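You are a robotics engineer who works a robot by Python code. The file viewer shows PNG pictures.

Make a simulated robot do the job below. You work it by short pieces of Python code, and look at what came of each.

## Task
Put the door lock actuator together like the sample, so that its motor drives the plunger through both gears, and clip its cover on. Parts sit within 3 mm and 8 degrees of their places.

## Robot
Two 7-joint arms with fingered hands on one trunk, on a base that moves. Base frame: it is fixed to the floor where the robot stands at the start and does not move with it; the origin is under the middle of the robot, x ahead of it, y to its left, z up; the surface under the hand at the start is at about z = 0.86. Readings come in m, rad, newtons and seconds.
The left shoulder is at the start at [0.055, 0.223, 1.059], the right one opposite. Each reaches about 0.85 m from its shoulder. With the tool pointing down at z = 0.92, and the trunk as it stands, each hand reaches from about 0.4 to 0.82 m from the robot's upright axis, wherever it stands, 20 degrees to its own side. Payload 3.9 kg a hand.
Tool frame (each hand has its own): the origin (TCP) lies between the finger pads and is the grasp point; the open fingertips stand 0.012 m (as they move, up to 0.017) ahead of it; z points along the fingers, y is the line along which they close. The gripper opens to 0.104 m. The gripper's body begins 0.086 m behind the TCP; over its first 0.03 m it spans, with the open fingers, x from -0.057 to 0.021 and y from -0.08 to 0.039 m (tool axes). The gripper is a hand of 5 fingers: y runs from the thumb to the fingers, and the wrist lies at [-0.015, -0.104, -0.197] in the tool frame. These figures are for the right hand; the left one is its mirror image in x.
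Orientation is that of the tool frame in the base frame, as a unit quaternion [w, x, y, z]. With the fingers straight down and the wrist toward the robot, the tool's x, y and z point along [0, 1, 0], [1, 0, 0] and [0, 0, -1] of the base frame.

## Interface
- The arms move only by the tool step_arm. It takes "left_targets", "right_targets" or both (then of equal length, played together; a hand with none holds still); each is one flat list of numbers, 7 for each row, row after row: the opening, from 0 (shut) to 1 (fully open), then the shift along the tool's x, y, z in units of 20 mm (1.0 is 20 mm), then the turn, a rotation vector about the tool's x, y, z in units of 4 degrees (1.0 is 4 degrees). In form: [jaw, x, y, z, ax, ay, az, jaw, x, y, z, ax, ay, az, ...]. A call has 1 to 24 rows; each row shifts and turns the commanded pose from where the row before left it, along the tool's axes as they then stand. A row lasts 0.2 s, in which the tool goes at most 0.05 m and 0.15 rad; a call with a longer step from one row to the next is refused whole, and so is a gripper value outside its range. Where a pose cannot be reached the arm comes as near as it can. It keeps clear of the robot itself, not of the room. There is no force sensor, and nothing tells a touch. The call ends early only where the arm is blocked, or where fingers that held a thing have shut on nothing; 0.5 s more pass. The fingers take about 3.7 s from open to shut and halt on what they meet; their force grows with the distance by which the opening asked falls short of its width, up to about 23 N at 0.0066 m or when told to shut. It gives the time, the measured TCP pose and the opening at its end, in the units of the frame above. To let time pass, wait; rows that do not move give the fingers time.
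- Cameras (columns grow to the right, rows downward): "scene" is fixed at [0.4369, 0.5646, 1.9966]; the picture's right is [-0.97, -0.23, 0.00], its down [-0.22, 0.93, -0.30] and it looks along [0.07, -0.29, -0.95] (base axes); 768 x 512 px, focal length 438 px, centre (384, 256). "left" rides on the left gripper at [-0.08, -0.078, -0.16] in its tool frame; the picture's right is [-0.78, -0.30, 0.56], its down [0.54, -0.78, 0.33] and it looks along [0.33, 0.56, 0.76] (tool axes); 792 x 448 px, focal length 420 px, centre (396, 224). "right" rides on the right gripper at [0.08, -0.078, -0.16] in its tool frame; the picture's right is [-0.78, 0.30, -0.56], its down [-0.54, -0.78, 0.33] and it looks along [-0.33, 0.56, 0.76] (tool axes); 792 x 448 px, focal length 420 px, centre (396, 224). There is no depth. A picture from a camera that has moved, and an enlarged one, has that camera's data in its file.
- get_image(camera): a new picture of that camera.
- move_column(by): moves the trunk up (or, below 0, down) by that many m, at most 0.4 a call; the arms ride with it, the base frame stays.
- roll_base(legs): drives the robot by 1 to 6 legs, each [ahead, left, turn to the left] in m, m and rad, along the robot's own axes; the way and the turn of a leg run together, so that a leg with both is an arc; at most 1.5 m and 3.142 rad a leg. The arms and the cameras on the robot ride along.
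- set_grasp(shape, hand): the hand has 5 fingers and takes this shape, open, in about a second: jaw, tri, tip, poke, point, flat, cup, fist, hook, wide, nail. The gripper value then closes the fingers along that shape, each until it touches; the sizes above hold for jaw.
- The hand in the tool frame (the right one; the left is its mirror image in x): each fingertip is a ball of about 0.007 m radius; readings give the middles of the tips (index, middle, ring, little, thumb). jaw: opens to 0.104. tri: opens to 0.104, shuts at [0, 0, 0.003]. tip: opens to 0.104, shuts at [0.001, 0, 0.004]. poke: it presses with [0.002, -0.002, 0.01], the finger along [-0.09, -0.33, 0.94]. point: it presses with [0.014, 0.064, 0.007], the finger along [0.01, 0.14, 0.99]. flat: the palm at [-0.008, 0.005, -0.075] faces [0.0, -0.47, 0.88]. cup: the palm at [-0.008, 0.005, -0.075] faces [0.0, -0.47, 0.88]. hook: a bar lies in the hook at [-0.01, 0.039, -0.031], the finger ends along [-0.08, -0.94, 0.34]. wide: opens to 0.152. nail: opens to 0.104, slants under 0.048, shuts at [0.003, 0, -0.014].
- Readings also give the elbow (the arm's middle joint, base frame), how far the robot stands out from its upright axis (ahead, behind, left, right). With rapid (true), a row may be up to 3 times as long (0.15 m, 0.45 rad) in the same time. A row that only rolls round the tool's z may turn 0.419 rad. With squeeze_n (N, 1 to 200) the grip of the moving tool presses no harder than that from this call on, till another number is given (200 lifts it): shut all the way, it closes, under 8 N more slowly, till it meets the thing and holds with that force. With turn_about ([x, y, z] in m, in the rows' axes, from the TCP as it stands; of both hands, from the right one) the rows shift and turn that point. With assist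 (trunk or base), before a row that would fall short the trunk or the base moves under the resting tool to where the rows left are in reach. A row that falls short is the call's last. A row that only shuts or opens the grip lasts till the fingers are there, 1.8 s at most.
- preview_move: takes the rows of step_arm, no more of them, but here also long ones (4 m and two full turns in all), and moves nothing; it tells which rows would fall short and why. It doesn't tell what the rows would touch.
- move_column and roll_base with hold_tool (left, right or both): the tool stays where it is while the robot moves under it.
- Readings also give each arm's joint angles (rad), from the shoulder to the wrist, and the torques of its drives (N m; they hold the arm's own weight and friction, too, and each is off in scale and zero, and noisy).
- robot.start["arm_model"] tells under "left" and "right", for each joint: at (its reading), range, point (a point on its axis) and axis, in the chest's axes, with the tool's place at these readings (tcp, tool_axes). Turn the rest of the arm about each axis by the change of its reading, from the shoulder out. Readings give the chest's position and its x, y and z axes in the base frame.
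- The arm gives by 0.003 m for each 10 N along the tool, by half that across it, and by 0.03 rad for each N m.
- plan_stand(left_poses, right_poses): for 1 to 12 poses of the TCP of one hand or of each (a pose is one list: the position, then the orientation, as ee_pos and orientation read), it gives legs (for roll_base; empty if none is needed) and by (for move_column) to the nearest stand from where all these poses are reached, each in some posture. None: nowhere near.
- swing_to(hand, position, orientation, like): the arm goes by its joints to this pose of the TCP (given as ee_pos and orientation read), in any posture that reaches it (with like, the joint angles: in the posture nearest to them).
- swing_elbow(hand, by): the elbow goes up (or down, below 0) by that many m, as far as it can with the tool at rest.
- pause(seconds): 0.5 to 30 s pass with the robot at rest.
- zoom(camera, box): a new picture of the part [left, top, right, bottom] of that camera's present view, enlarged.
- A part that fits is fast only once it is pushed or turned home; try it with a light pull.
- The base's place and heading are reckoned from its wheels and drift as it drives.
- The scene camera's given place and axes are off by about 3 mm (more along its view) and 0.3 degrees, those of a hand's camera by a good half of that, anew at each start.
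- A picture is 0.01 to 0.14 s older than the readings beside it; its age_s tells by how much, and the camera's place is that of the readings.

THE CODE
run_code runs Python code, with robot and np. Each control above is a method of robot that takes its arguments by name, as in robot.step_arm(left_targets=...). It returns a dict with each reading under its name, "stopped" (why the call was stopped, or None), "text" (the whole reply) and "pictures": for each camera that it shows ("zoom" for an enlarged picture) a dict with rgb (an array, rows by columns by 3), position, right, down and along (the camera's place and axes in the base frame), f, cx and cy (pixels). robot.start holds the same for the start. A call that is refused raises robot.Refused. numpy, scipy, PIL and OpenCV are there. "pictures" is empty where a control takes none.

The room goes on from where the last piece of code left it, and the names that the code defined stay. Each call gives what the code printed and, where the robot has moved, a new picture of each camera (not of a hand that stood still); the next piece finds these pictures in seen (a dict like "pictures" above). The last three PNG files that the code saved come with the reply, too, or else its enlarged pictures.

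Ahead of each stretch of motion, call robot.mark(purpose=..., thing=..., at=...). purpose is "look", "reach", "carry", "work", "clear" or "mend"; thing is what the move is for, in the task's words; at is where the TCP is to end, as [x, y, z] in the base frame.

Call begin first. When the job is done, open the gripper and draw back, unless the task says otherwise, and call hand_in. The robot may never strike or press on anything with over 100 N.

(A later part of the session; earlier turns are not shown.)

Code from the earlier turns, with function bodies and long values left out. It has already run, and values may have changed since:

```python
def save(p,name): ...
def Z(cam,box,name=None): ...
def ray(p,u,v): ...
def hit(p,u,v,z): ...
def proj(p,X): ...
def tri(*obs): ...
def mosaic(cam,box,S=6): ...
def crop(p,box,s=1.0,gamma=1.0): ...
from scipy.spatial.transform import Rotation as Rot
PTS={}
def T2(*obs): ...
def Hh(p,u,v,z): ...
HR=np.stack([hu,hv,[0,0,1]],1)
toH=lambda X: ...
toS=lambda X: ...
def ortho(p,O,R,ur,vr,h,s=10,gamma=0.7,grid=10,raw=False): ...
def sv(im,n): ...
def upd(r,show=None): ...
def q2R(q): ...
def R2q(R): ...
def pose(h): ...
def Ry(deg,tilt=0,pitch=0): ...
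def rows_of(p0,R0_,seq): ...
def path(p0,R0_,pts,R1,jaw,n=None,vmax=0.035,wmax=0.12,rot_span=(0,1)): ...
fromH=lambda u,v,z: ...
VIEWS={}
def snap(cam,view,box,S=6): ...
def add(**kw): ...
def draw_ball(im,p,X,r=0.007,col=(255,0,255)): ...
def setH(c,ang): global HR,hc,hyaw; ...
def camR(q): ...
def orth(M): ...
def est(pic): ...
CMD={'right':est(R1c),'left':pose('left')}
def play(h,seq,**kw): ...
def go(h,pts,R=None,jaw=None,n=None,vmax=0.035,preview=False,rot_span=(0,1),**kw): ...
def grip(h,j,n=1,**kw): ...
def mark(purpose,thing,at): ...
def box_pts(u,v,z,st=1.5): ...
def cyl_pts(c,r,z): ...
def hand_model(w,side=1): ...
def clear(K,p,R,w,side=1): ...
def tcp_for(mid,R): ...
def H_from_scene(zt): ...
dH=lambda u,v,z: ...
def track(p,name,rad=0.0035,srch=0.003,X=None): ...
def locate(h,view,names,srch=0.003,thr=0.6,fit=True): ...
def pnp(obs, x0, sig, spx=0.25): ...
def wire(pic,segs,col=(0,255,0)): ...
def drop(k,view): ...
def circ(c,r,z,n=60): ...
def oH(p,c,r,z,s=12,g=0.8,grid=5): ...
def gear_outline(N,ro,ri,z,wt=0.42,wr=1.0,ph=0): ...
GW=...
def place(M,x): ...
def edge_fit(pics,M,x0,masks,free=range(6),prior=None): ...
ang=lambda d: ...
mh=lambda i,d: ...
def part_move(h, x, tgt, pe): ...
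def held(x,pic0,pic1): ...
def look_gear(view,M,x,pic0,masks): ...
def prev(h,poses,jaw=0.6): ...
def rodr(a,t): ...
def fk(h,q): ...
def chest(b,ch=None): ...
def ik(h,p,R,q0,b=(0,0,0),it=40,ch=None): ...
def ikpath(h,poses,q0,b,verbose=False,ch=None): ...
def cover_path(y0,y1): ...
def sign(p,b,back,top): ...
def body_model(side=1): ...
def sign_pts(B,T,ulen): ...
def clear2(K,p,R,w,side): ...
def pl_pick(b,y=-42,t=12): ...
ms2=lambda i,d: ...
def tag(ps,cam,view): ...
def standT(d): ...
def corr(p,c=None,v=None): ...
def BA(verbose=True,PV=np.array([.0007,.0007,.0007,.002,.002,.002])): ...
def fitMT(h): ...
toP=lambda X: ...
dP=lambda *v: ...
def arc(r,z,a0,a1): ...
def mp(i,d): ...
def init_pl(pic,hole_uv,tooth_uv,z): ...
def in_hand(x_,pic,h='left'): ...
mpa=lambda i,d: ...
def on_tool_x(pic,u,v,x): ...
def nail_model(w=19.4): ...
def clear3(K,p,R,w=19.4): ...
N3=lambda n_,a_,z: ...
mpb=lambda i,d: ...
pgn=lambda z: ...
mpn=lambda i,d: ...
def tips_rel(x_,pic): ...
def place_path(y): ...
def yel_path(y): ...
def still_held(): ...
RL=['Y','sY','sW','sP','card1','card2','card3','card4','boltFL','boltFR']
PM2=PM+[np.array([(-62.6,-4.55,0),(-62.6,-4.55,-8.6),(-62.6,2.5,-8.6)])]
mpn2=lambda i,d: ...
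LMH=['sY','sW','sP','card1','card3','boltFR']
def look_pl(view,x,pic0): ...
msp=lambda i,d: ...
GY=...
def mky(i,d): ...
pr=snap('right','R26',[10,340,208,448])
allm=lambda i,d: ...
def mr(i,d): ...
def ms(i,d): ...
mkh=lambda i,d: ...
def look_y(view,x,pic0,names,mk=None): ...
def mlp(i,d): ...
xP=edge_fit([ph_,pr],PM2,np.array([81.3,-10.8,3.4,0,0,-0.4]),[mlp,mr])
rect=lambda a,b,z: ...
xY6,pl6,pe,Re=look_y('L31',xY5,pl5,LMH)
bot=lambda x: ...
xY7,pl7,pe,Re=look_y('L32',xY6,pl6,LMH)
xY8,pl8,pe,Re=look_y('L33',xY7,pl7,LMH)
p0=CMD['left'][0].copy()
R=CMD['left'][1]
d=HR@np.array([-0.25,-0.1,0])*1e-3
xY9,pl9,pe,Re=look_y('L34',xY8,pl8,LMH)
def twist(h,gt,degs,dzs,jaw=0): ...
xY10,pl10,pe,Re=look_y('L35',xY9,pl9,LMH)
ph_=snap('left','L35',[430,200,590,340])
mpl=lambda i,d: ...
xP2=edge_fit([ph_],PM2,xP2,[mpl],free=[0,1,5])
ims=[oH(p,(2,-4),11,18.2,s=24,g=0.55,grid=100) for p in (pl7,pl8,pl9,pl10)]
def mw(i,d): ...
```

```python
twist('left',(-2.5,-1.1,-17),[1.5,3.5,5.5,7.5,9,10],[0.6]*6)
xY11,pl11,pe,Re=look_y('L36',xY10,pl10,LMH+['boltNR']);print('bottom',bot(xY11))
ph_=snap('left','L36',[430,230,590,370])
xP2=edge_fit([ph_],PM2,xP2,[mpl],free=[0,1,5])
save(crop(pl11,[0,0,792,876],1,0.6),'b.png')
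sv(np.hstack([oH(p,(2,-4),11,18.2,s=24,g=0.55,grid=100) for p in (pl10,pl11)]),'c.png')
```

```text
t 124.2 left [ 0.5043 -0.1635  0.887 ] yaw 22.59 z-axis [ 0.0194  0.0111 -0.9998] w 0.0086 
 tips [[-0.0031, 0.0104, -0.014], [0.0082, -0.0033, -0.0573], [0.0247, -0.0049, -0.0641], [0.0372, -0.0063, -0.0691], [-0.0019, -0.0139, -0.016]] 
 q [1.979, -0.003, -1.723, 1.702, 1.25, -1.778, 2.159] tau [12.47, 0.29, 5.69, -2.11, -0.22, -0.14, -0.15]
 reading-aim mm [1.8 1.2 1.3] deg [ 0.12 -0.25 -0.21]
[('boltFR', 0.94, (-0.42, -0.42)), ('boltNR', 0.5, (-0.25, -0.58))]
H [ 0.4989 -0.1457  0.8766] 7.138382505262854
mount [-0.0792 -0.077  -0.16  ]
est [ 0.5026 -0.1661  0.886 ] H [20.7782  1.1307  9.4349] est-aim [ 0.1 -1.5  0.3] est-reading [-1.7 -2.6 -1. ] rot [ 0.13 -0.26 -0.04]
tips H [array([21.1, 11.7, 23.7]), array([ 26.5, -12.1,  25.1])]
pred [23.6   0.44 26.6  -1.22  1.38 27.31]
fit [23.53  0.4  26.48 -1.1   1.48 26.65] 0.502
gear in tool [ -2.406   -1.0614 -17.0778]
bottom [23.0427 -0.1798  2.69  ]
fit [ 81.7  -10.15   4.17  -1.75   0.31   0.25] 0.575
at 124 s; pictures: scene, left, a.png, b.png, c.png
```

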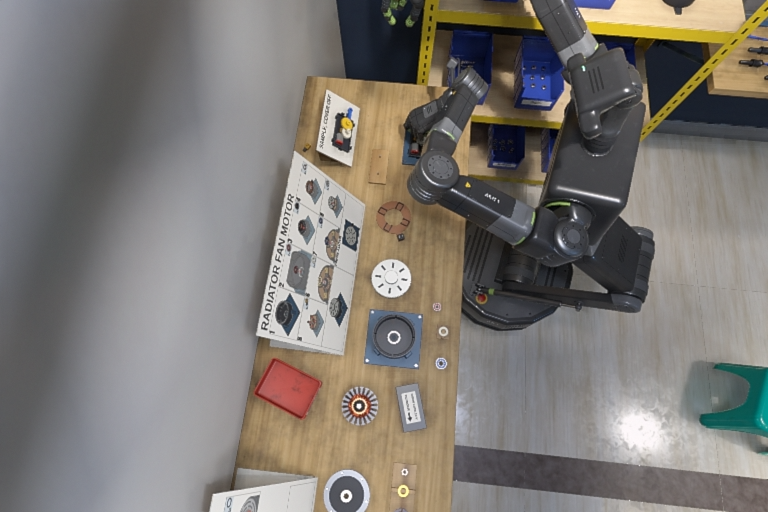

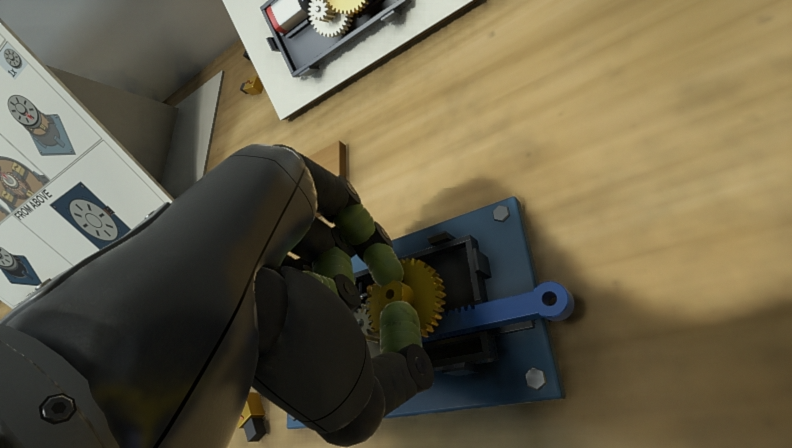

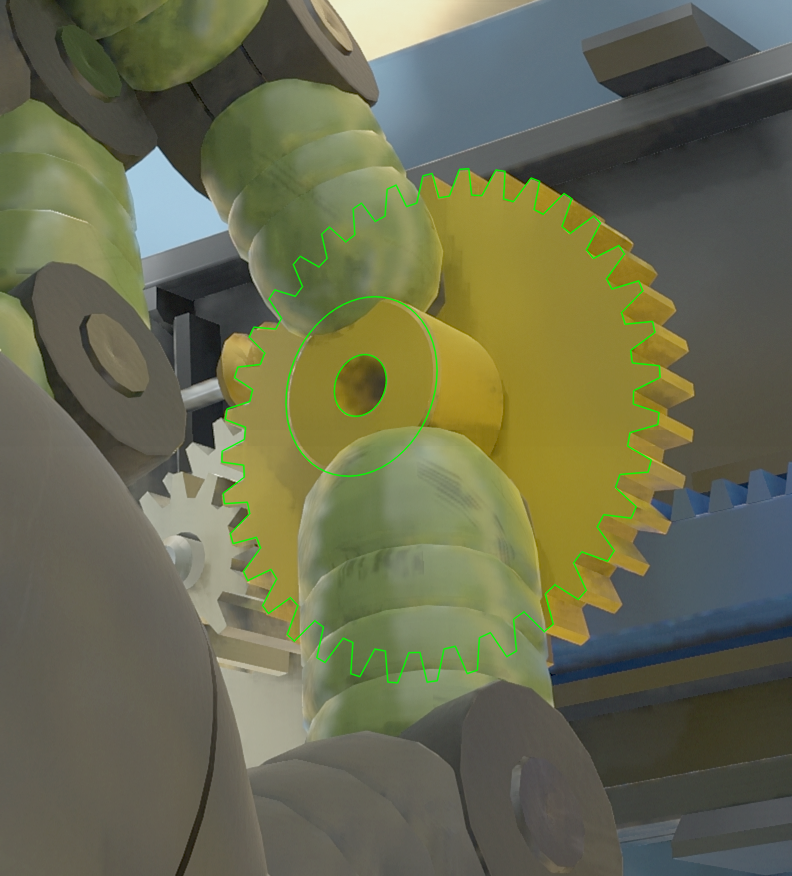

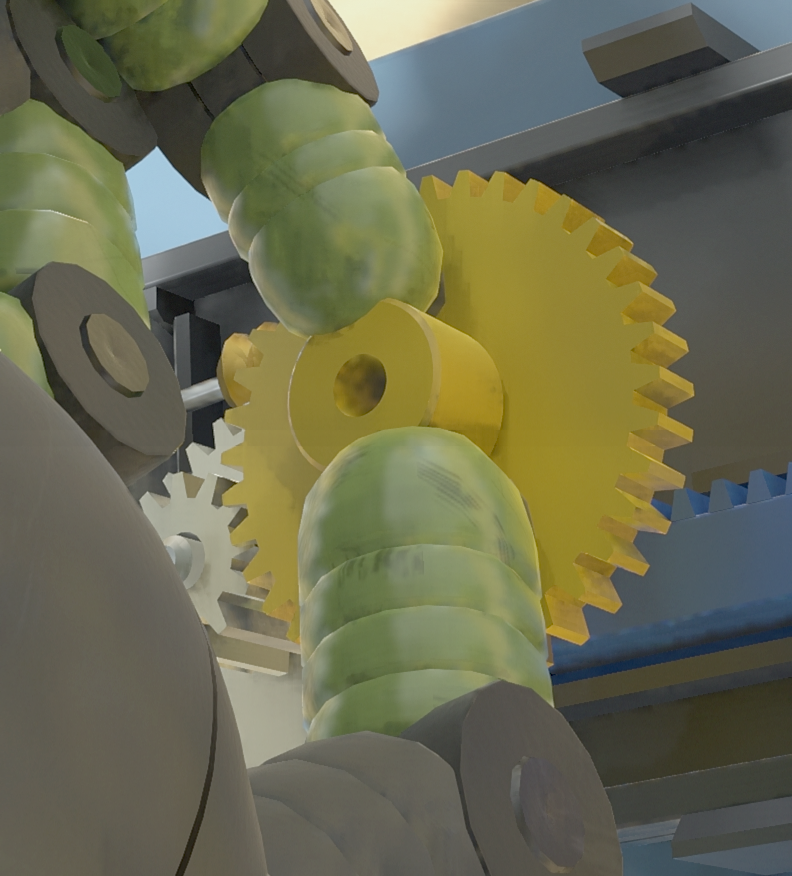

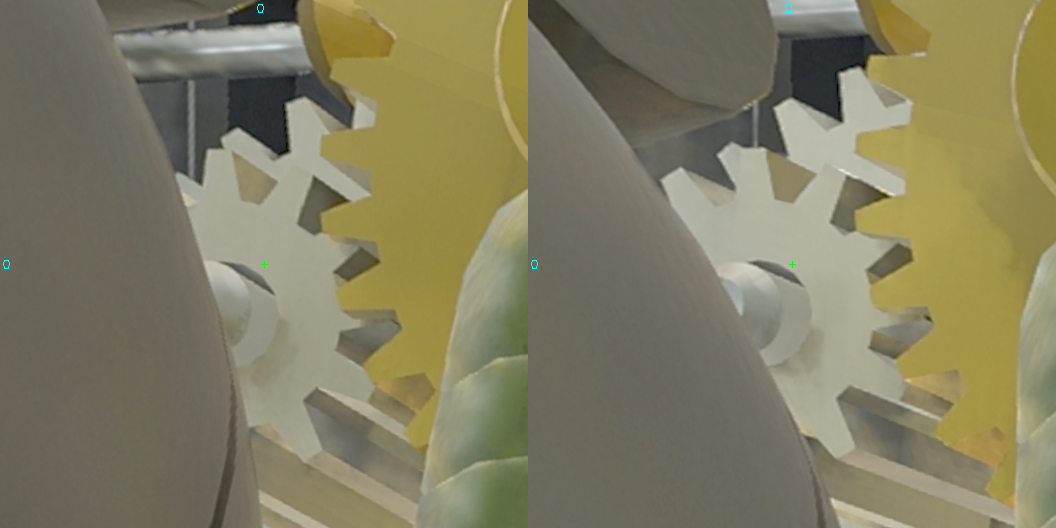

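```python
sv(np.hstack([oH(p,(0,5),11,6.2,s=20,g=0.55,grid=5) for p in (pl9,pl10,pl11)]),'a.png')
per,Rer=locate('right','R27',[k for k in RL if k!='Y'])
pr2=snap('right','R27',[10,340,208,448]);save(pr2,'b.png')
ps=snap('scene','S30',[385,105,455,175]);save(crop(ps,[0,0,420,420],2.4,0.5),'c.png')
```

```text
[('sY', 0.99, (-0.17, 0.08)), ('sW', 0.97, (-0.17, 0.33)), ('sP', 0.98, (-0.08, 0.25)), ('card1', 0.99, (-0.08, 0.67)), ('card2', 0.98, (0.08, 0.58)), ('card3', 0.98, (-0.08, 0.17)), ('card4', 0.96, (-0.17, 0.5)), ('boltFL', 0.94, (-0.42, 0.42)), ('boltFR', 0.95, (-0.25, 0.5))]
H [ 0.499  -0.1457  0.8766] 7.140657491059997
mount [ 0.08   -0.0772 -0.1599]
est [ 0.5828 -0.2129  1.2294] H [ 77.113   74.7763 352.7717] est-aim [-0.6 -4.8 -0.3] est-reading [-1.2 -2.8 -0.3] rot [ 0.18  0.02 -0.03]
tips H [array([ 77.5,  93.5, 347.9]), array([ 76.5,  54.9, 349.7])]
at 124 s; pictures: a.png, b.png, c.png
```

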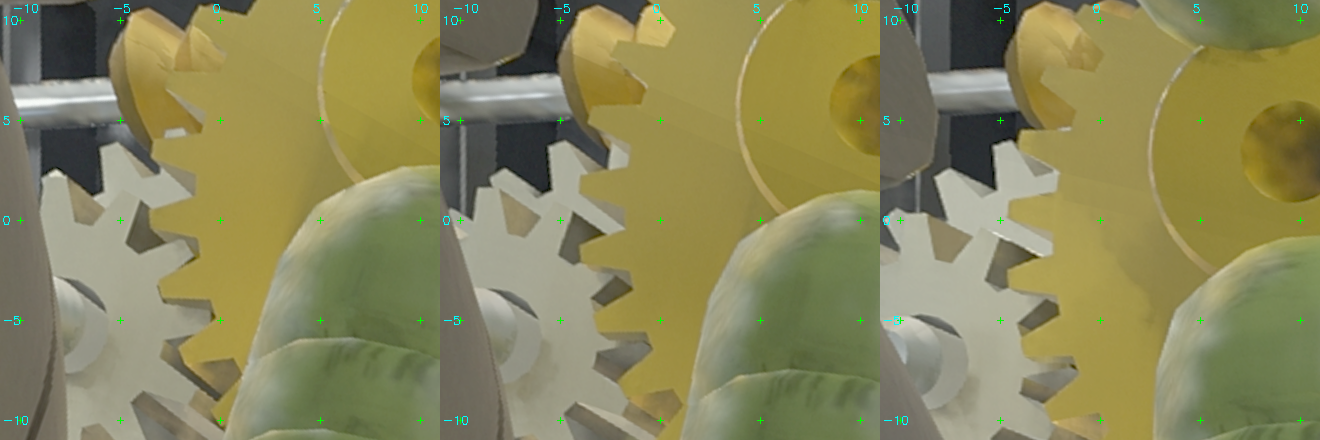

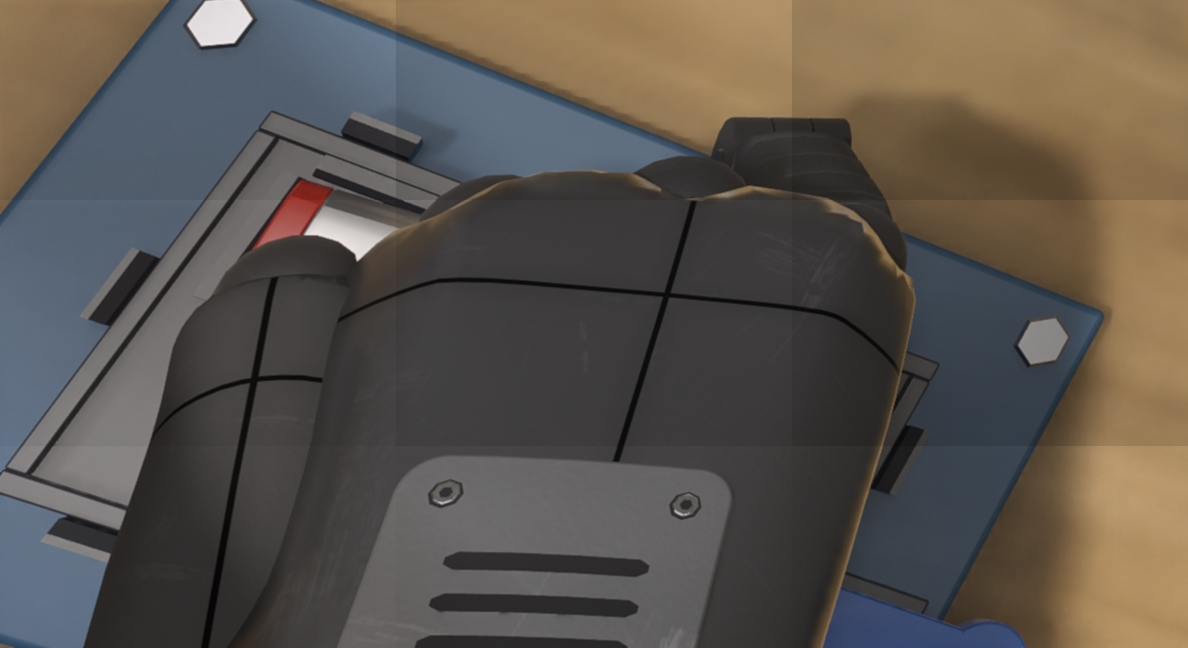

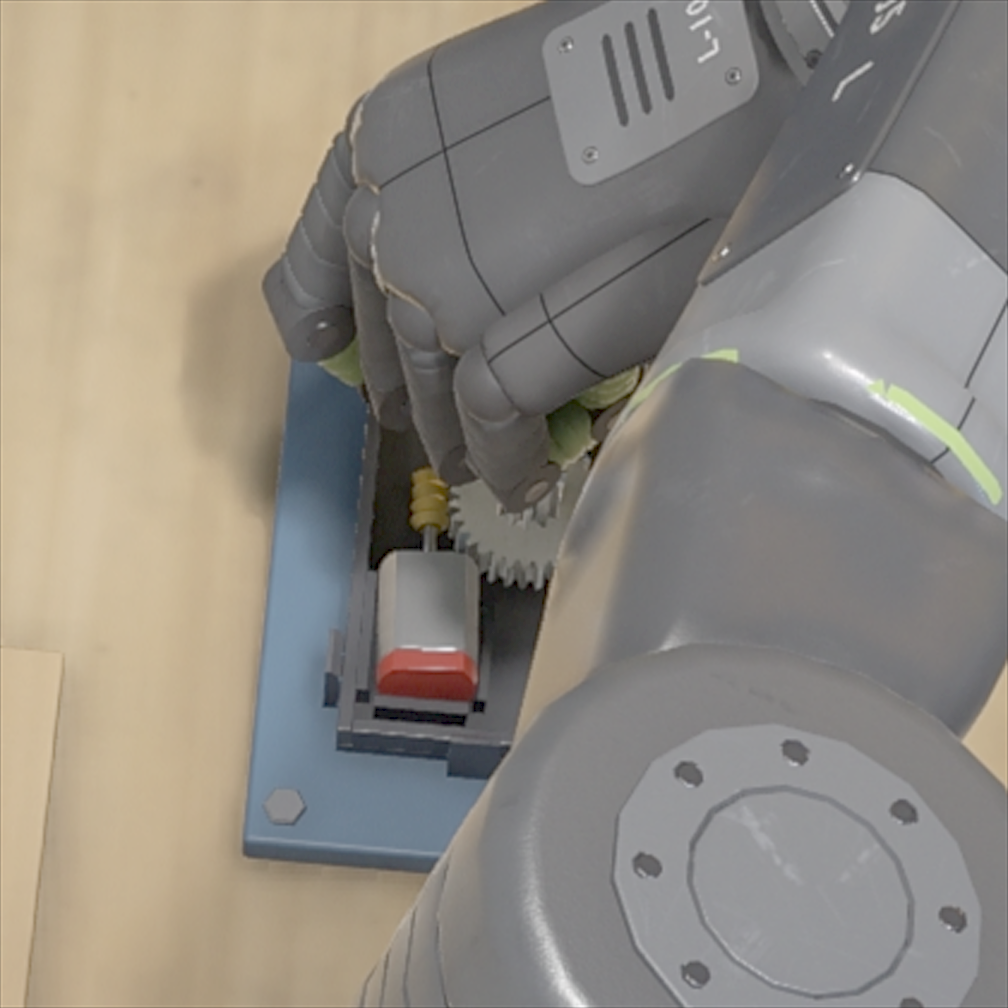

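```python
print({k:len(VIEWS[k]) for k in ('L30','L34','L35','L36')})
PV=[VIEWS[k][-1] for k in ('L30','L34','L35','L36')]
print([p['rgb'].shape for p in PV],toH(PTS['boltFR']),toH(PTS['boltNR']))
ims=[np.vstack([oH(p,toH(PTS[k])[:2],6,toH(PTS['boltFR'])[2],s=24,g=0.6,grid=2) for k in('boltFR','boltNR')]) for p in PV]
sv(np.hstack(ims),'a.png')
```

```text
{'L30': 2, 'L34': 2, 'L35': 2, 'L36': 2}
[(1080, 1080, 3), (840, 960, 3), (840, 960, 3), (840, 960, 3)] [66.7901 37.2221 -6.7981] [ 66.9978 -36.7337  -6.942 ]
at 124 s; pictures: a.png
```

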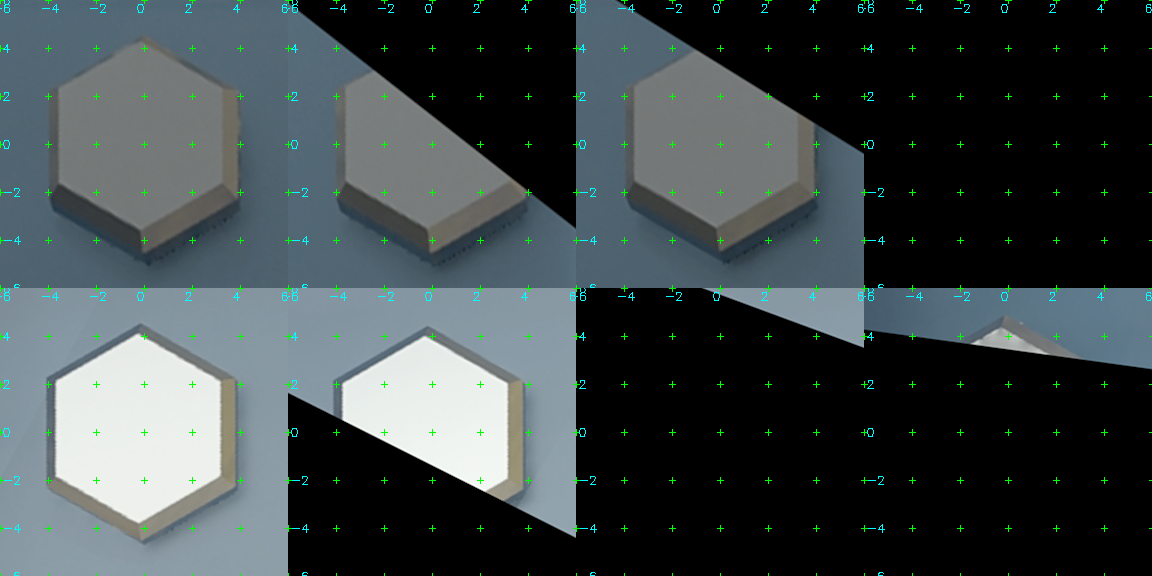

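```python
O=fromH(0,0,0)
ims=[ortho(p,O,HR,(34,92),(-19,-2),3.8,20,0.6,5) for p in PV]
sv(np.vstack(ims),'a.png')
ims=[ortho(p,O,HR,(10,92),(-19,2),3.8,14,0.6,5) for p in (pr,pr2)]
sv(np.vstack(ims),'b.png')
big=snap('left','L36',[400,180,590,410]);save(crop(big,[0,0,1140,1380],1,0.55),'c.png')
```

```text
at 124 s; pictures: a.png, b.png, c.png
```

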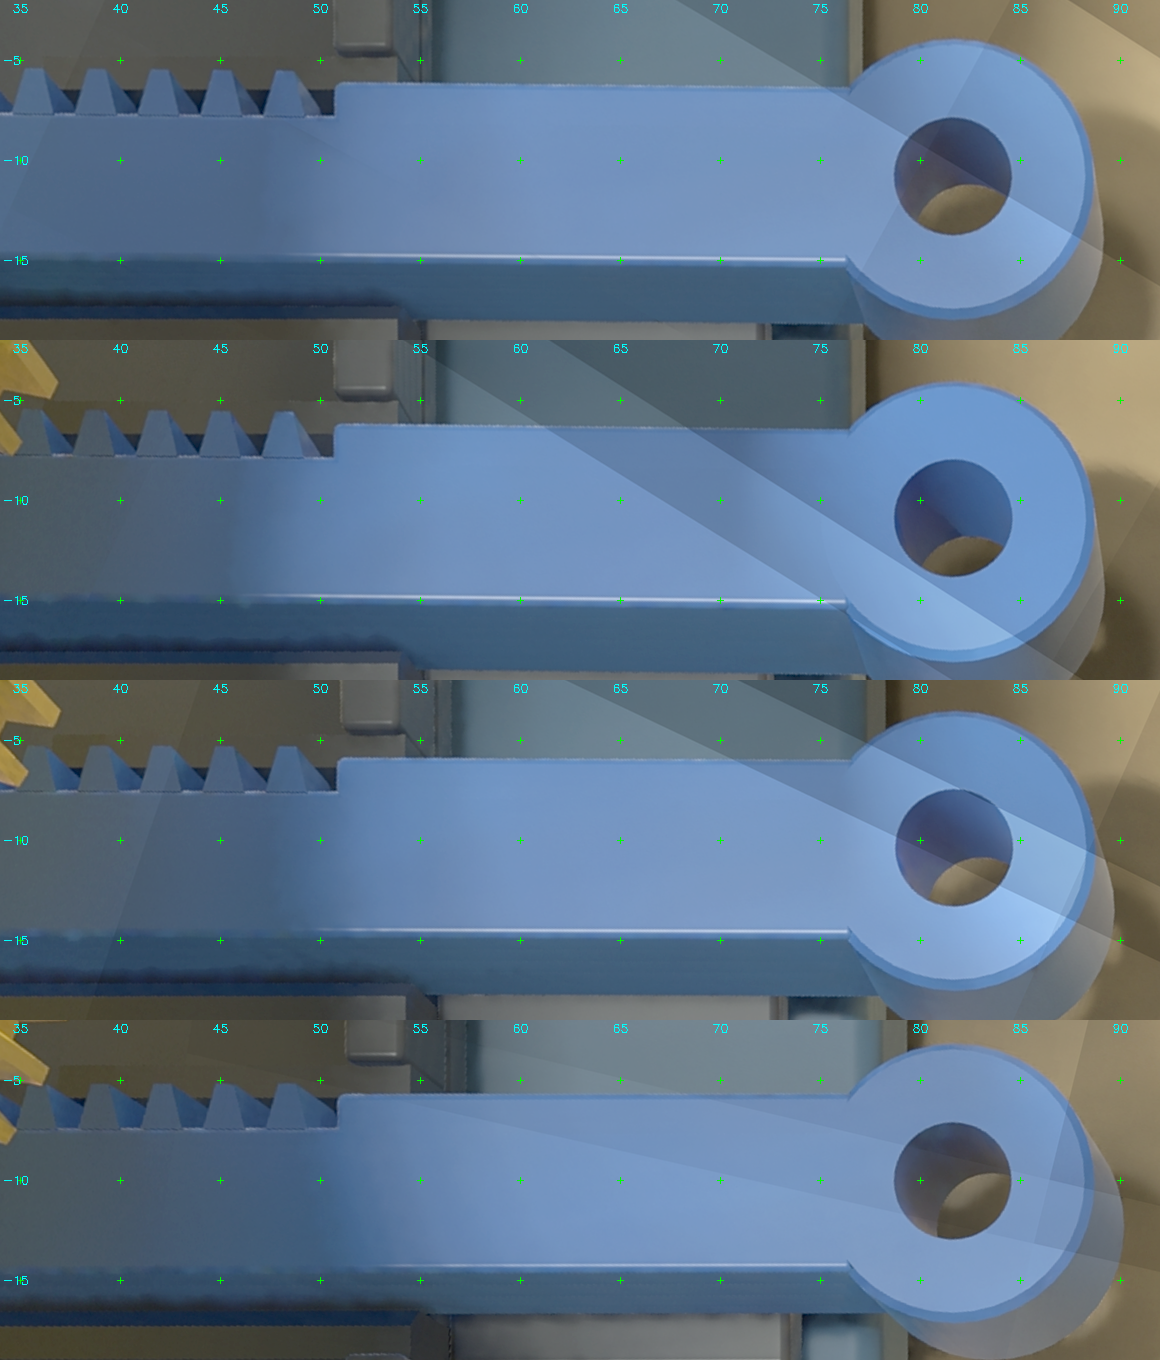

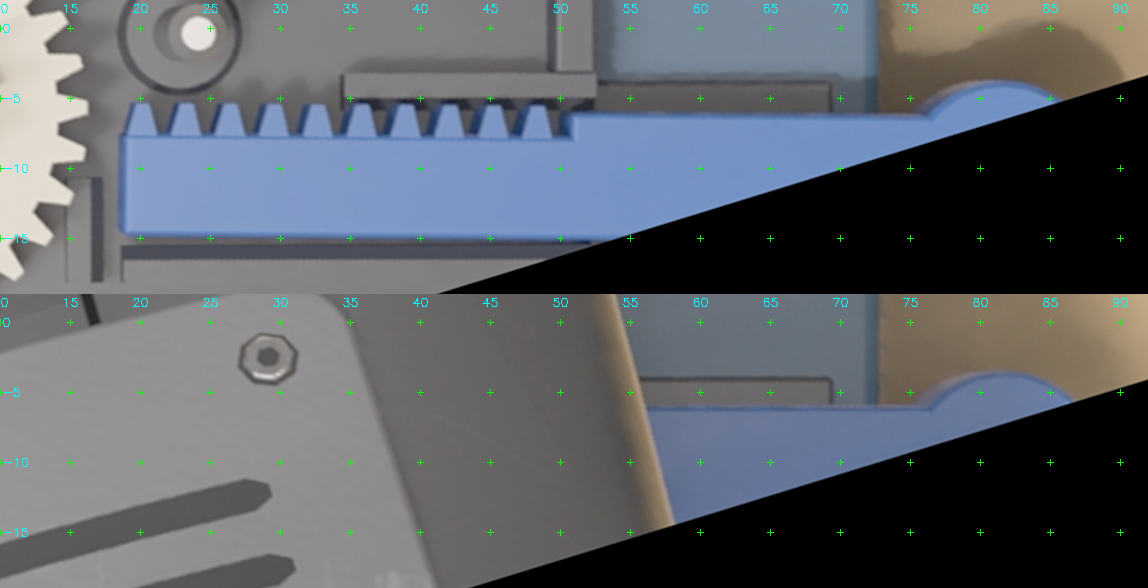

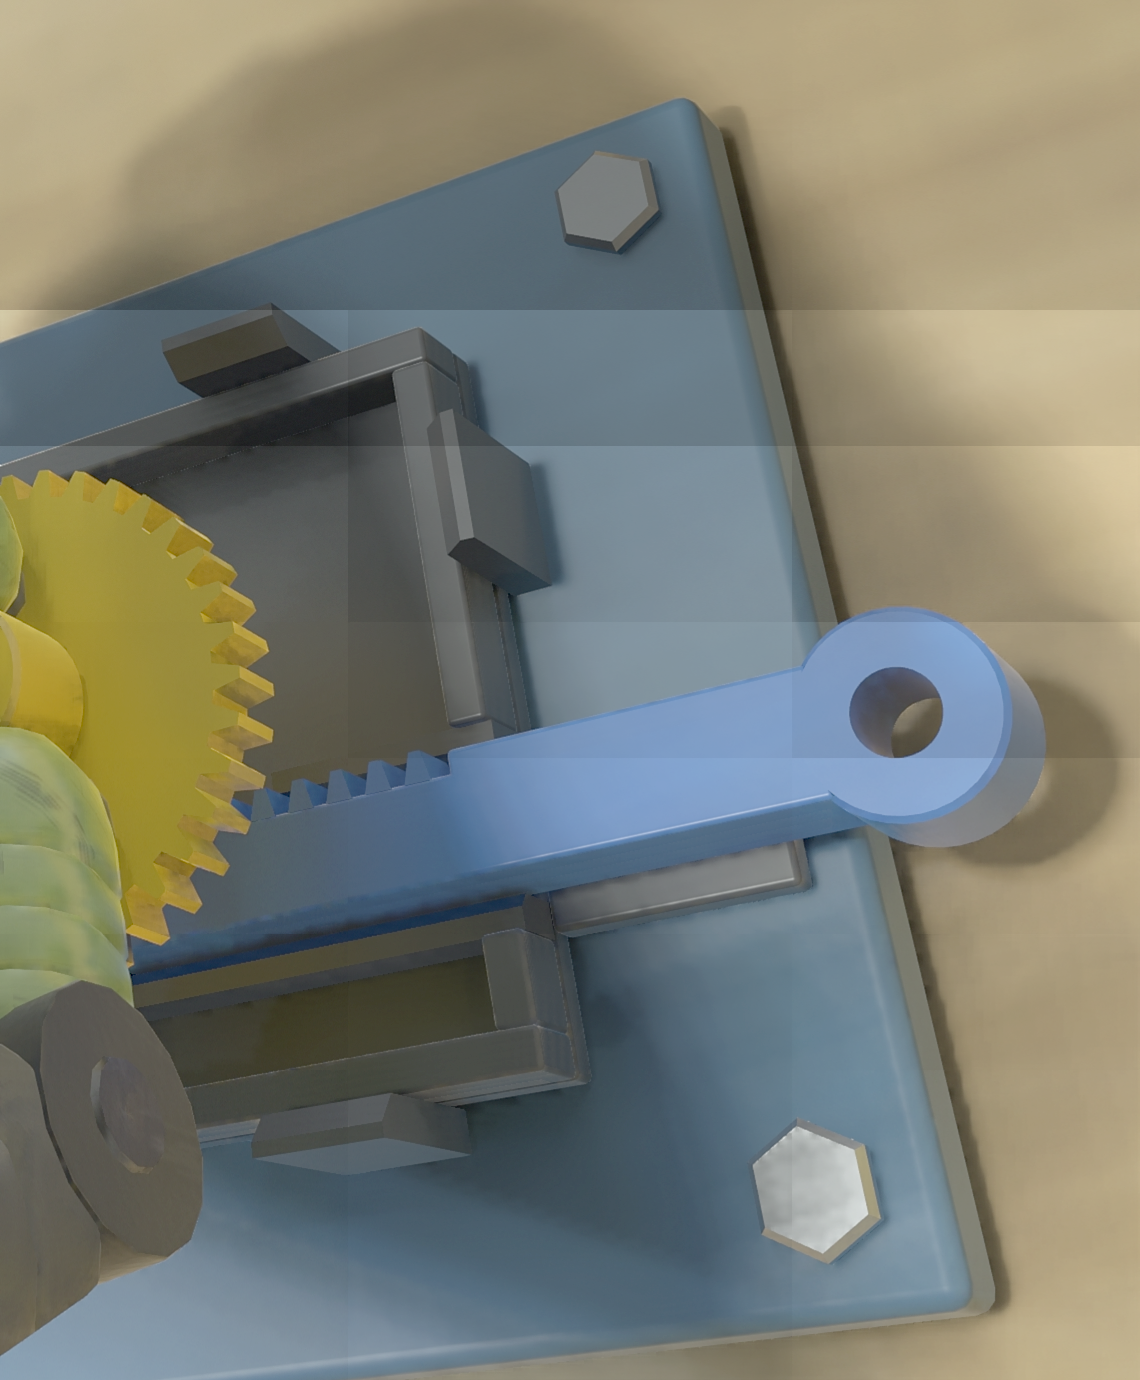

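```python
hexa=[np.array([(4.0*np.cos(a),4.0*np.sin(a),0) for a in np.radians(30+60*np.arange(7))])]
def bolt_fit(p,k):
    return edge_fit([p],hexa,np.r_[toH(PTS[k])+[-.2,.3,0],0,0,0],[allm],free=[0,1])[:3]
b30={k:bolt_fit(PV[0],k) for k in('boltFR','boltNR')}
b36={k:bolt_fit(big,k) for k in('boltFR','boltNR')}
bR={k:bolt_fit(pr,k) for k in('boltFR',)};bR2={k:bolt_fit(pr2,k) for k in('boltFR','boltFL')}
print({k:toH(PTS[k]) for k in ('boltFR','boltNR','boltFL','boltNL')})
# pins seen by the right camera (tops) and the left (base)
for c in ((-0.24,-6.58),(23.2,-0.55)):
    edge_fit([pr],[np.array(circ((0,0),1.15,0))],np.r_[c,20,0,0,0],[allm],free=[0,1])
edge_fit([pr,pl7],[np.array(circ((0,0),1.15,0))],np.r_[-0.1,-6.4,20,0,0,0],[allm,allm],free=[0,1,2])
edge_fit([pr,PV[0]],[np.array(circ((0,0),4.45,0))],np.r_[23.1,-0.4,-2,0,0,0],[allm,lambda i,d:(d[:,0]>0)&(d[:,1]>-2)],free=[0,1,2])
for p,x in ((pl6,xY6),(pl7,xY7),(pl8,xY8),(pl9,xY9),(pl10,xY10),(pl11,xY11)):
    x=edge_fit([p],GY,x,[lambda i,d:mkh(i,d)|((i==2)&(d[:,0]<-10)&(d[:,1]>2))]);print('   bottom',bot(x).round(2))
```

```text
fit [66.66 37.57 -6.8   0.    0.    0.  ] 0.612
fit [ 66.73 -36.56  -6.94   0.     0.     0.  ] 1.267
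fit [66.55 37.65 -6.8   0.    0.    0.  ] 0.61
fit [ 66.66 -36.29  -6.94   0.     0.     0.  ] 0.866
fit [66.9  37.22 -6.8   0.    0.    0.  ] 0.94
fit [66.91 37.1  -6.8   0.    0.    0.  ] 0.994
fit [-67.21  36.82  -7.1    0.     0.     0.  ] 1.103
{'boltFR': array([66.7901, 37.2221, -6.7981]), 'boltNR': array([ 66.9978, -36.7337,  -6.942 ]), 'boltFL': array([-67.3269,  36.8678,  -7.1   ]), 'boltNL': array([-66.9828, -37.2882,  -7.2672])}
fit [ 0.1 -6.5 20.   0.   0.   0. ] 1.143
fit [23.28 -0.45 20.    0.    0.    0.  ] 1.154
fit [ 0.1  -6.48 20.38  0.    0.    0.  ] 1.664
fit [23.38  0.07 -2.2   0.    0.    0.  ] 1.077
fit [22.93 -0.52 45.17 -0.57 -0.06 13.85] 0.512
   bottom [22.99 -0.75 21.37]
fit [22.78 -0.66 38.04 -0.22 -0.92 14.14] 0.571
   bottom [23.17 -0.7  14.25]
fit [23.8  -0.38 28.49 -0.22  1.22 13.98] 0.554
   bottom [23.31 -0.53  4.69]
fit [23.9  -0.43 28.   -1.34  1.44 13.86] 0.534
   bottom [23.38 -1.05  4.21]
fit [23.84 -0.03 27.17 -1.08  1.9  17.25] 0.539
   bottom [23.13 -0.59  3.39]
fit [23.73  0.29 26.77 -1.32  1.83 26.97] 0.534
   bottom [23.12 -0.41  2.99]
at 124 s; pictures: none, as the robot has not moved
```

```python
def adjust(h,gt,dH_,rot):
    p0,R0_=CMD[h];c=p0+R0_@(np.array(gt)*1e-3);D=HR@Rot.from_rotvec(np.radians(rot)).as_matrix()@HR.T
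    return c+D@(p0-c)+HR@np.array(dH_)*1e-3,D@R0_
pn,Rn=adjust('left',(-2.45,-1.1,-17),(-0.7,-0.05,2.6),(2.2,0,-3.2))
mark('work','yellow gear',pn-[0,0,0.0075])
go('left',[pn],Rn,n=3)
def look_y2(view,x,pic0):
    pe,Re=locate('left',view,LMH,srch=0.004)
    a=snap('left',view,[330,230,462,376]);b=snap('left',view,[440,185,590,405]);x0=held(x,pic0,a)
    x1=edge_fit([a],GY,x0,[lambda i,d:mkh(i,d)|((i==2)&(d[:,0]<-10)&(d[:,1]>2))]);print('gear in tool',Re.T@(fromH(*x1[:3])-pe)*1e3,'bottom',bot(x1).round(2))
    print('bolt offsets',[(bolt_fit(b,k)[:2]-t).round(2) for k,t in(('boltFR',(66.9,37.15)),('boltNR',(66.95,-36.85)))])
    edge_fit([b],PM2,xP2,[mpl],free=[0,1,5])
    save(crop(a,[0,0,792,876],1,0.6),'a.png');return x1,a,pe,Re
xY12,pl12,pe,Re=look_y2('L37',xY11,pl11)
```

```text
t 125.0 left [ 0.5039 -0.1622  0.8882] yaw 19.47 z-axis [ 0.0527  0.0191 -0.9984] w 0.0082 
 tips [[-0.0031, 0.0104, -0.014], [0.0082, -0.0033, -0.0573], [0.0247, -0.0049, -0.0641], [0.0372, -0.0063, -0.0691], [-0.0035, -0.0143, -0.0151]] 
 q [1.988, 0.005, -1.733, 1.744, 1.211, -1.763, 2.145] tau [14.68, 0.56, 6.08, -2.03, -0.51, -0.32, -0.25]
 reading-aim mm [ 0.7  1.8 -0.2] deg [ 0.42  0.06 -0.12]
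[('sW', 0.98, (-0.25, -0.17)), ('boltFR', 0.95, (0.25, -0.0))]
H [ 0.499  -0.1457  0.8766] 7.140721425244109
mount [-0.0792 -0.0771 -0.16  ]
est [ 0.5027 -0.1657  0.8871] H [20.3665  1.2112 10.4671] est-aim [-0.5 -1.8 -1.3] est-reading [-1.2 -3.5 -1.1] rot [ 0.38 -0.15 -0.08]
tips H [array([21.3, 11.2, 25.1]), array([ 27. , -12.9,  24.7])]
fit [23.42 -0.61 27.37  1.04  0.82 25.82] 0.548
gear in tool [ -2.6147  -1.4285 -17.0119] bottom [23.   -0.27  3.57]
fit [66.52 37.75 -6.79  0.    0.    0.  ] 0.604
fit [ 66.56 -36.32  -6.94   0.     0.     0.  ] 1.029
bolt offsets [array([-0.38,  0.6 ]), array([-0.39,  0.53])]
fit [ 81.4  -10.7    4.17  -1.75   0.31  -0.49] 0.622
at 125 s; pictures: scene, left, a.png
```

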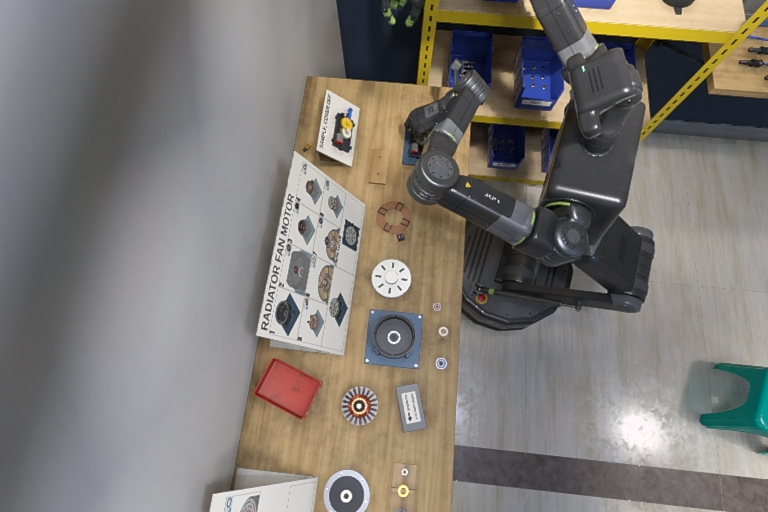

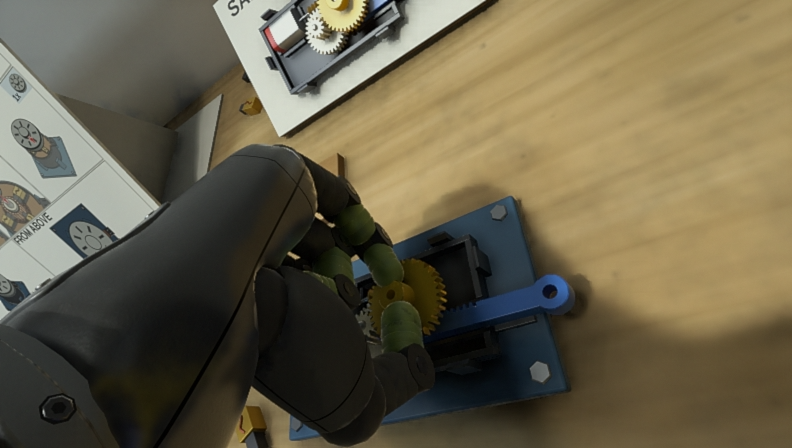

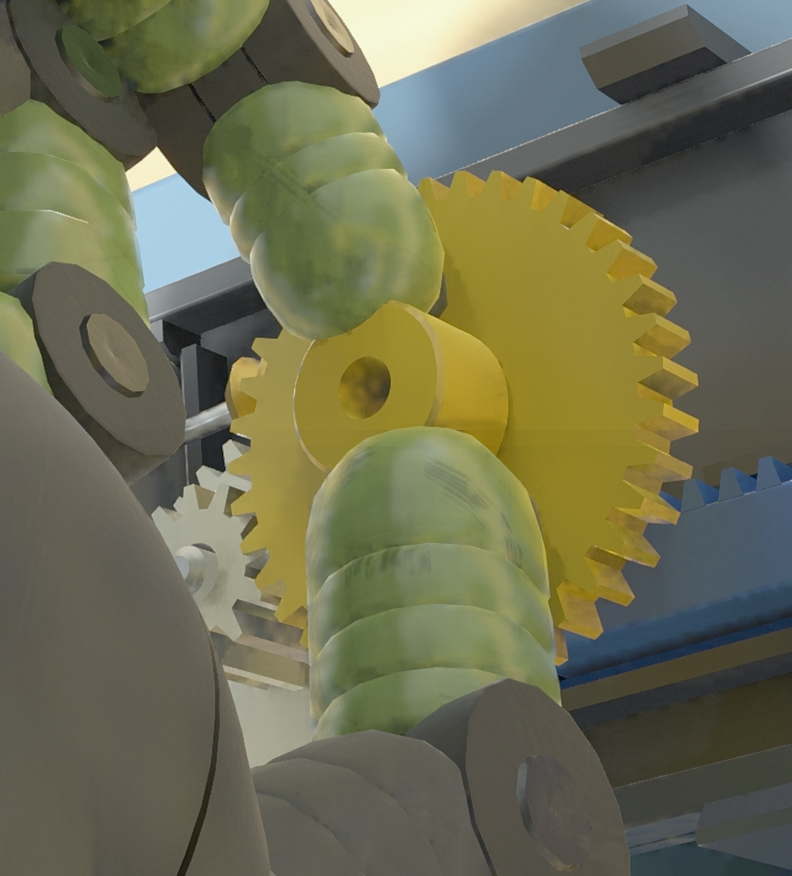

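```python
p0=CMD['left'][0].copy();R=CMD['left'][1]
d=HR@np.array([0,0.8,0])*1e-3
play('left',[(p0+d*k+[0,0,-z],R,0) for k,z in ((1,0.0),(1,0.001),(1,0.0022),(1,0.0035))])
xY13,pl13,pe,Re=look_y2('L38',xY12,pl12)
```

```text
t 125.9 left [ 0.5052 -0.1646  0.8861] yaw 19.31 z-axis [ 0.0543  0.0179 -0.9984] w 0.0083 
 tips [[-0.0031, 0.0104, -0.014], [0.0082, -0.0033, -0.0573], [0.0247, -0.0049, -0.0641], [0.0372, -0.0063, -0.0691], [-0.0034, -0.0131, -0.0156]] 
 q [1.986, 0.005, -1.737, 1.742, 1.206, -1.759, 2.142] tau [12.08, 1.95, 4.4, -2.13, -0.45, -0.31, -0.17]
 reading-aim mm [ 1.2 -0.7  1.2] deg [ 0.36 -0.04 -0.29]
[('sW', 0.98, (-0.33, -0.17)), ('boltFR', 0.96, (0.17, -0.0))]
H [ 0.499  -0.1457  0.8766] 7.1407005259881515
mount [-0.0791 -0.0771 -0.16  ]
est [ 0.5035 -0.1659  0.8867] H [20.635   1.9628 10.1429] est-aim [-0.5 -2.   1.9] est-reading [-1.7 -1.3  0.6] rot [ 0.3  -0.24 -0.13]
tips H [array([21.6, 11.9, 24.8]), array([ 26.9, -11. ,  24.9])]
fit [23.58  0.07 27.13  1.02  1.53 25.65] 0.543
gear in tool [ -2.5229  -1.4534 -17.0985] bottom [22.87  0.34  3.34]
fit [66.5  37.78 -6.79  0.    0.    0.  ] 0.611
fit [ 66.52 -36.3   -6.94   0.     0.     0.  ] 1.003
bolt offsets [array([-0.4 ,  0.63]), array([-0.43,  0.55])]
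fit [ 81.22 -10.59   4.17  -1.75   0.31  -1.08] 0.513
at 126 s; pictures: scene, a.png
```

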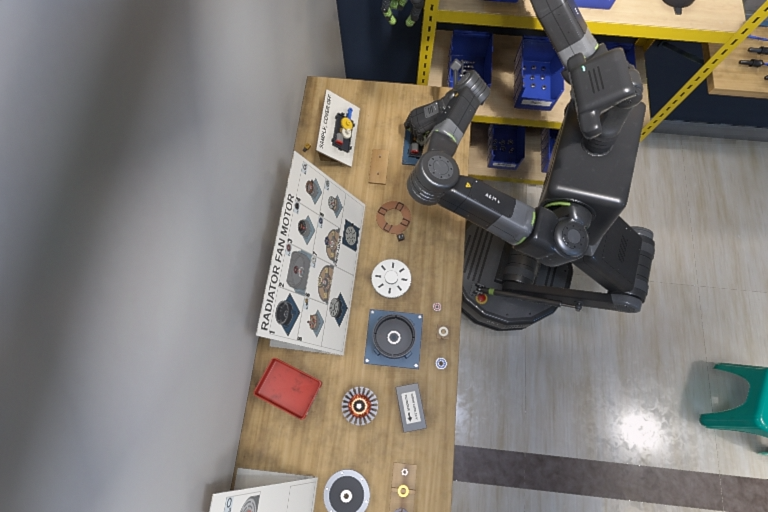

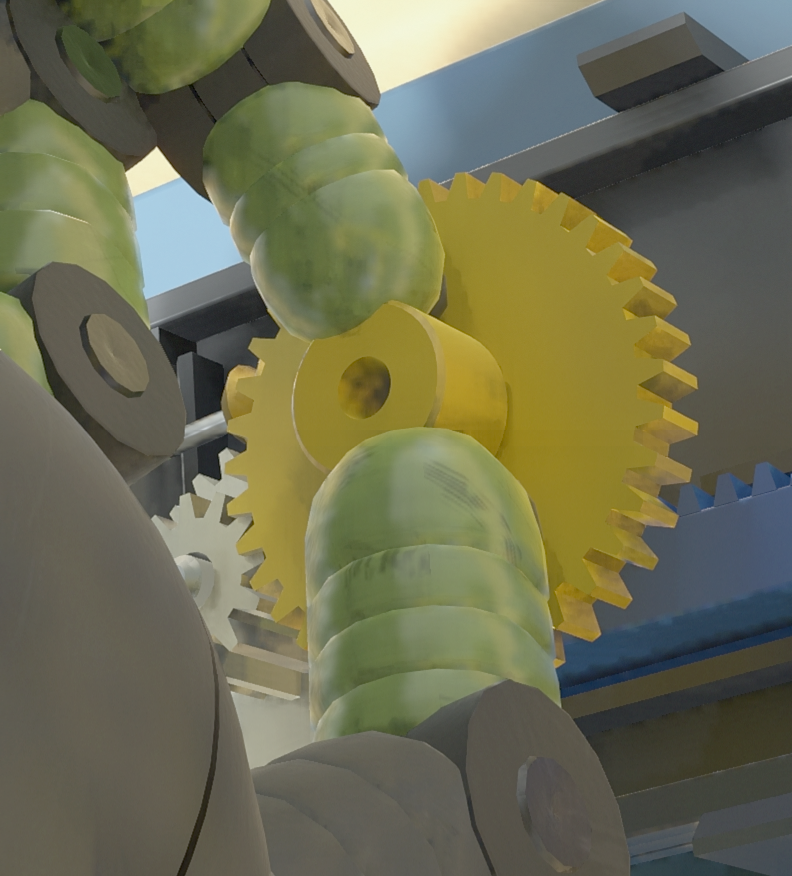

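```python
PV2=[big,VIEWS['L37'][-1],VIEWS['L38'][-1]]
ims=[ortho(p,O,HR,(30,92),(-22,-1),3.0,19,0.55,5) for p in PV2]
sv(np.vstack(ims),'a.png')
for p in PV2:
    edge_fit([p],PM2,np.array([81.4,-10.3,3.2,0,0,-0.5]),[lambda i,d:(d[:,0]>-45) if i in(0,1,2,3,4) else ((d[:,0]>-25) if i==5 else np.zeros(len(d),bool))])
save(crop(PV2[2],[0,0,900,1320],1,0.55),'b.png')
```

```text
fit [81.45 -9.85  2.94 -0.35  0.43  0.17] 0.581
fit [ 81.23 -10.41   3.28  -1.52   0.48  -0.55] 0.606
fit [ 81.11 -10.41   3.59  -5.05   0.48  -0.92] 0.605
at 126 s; pictures: a.png, b.png
```

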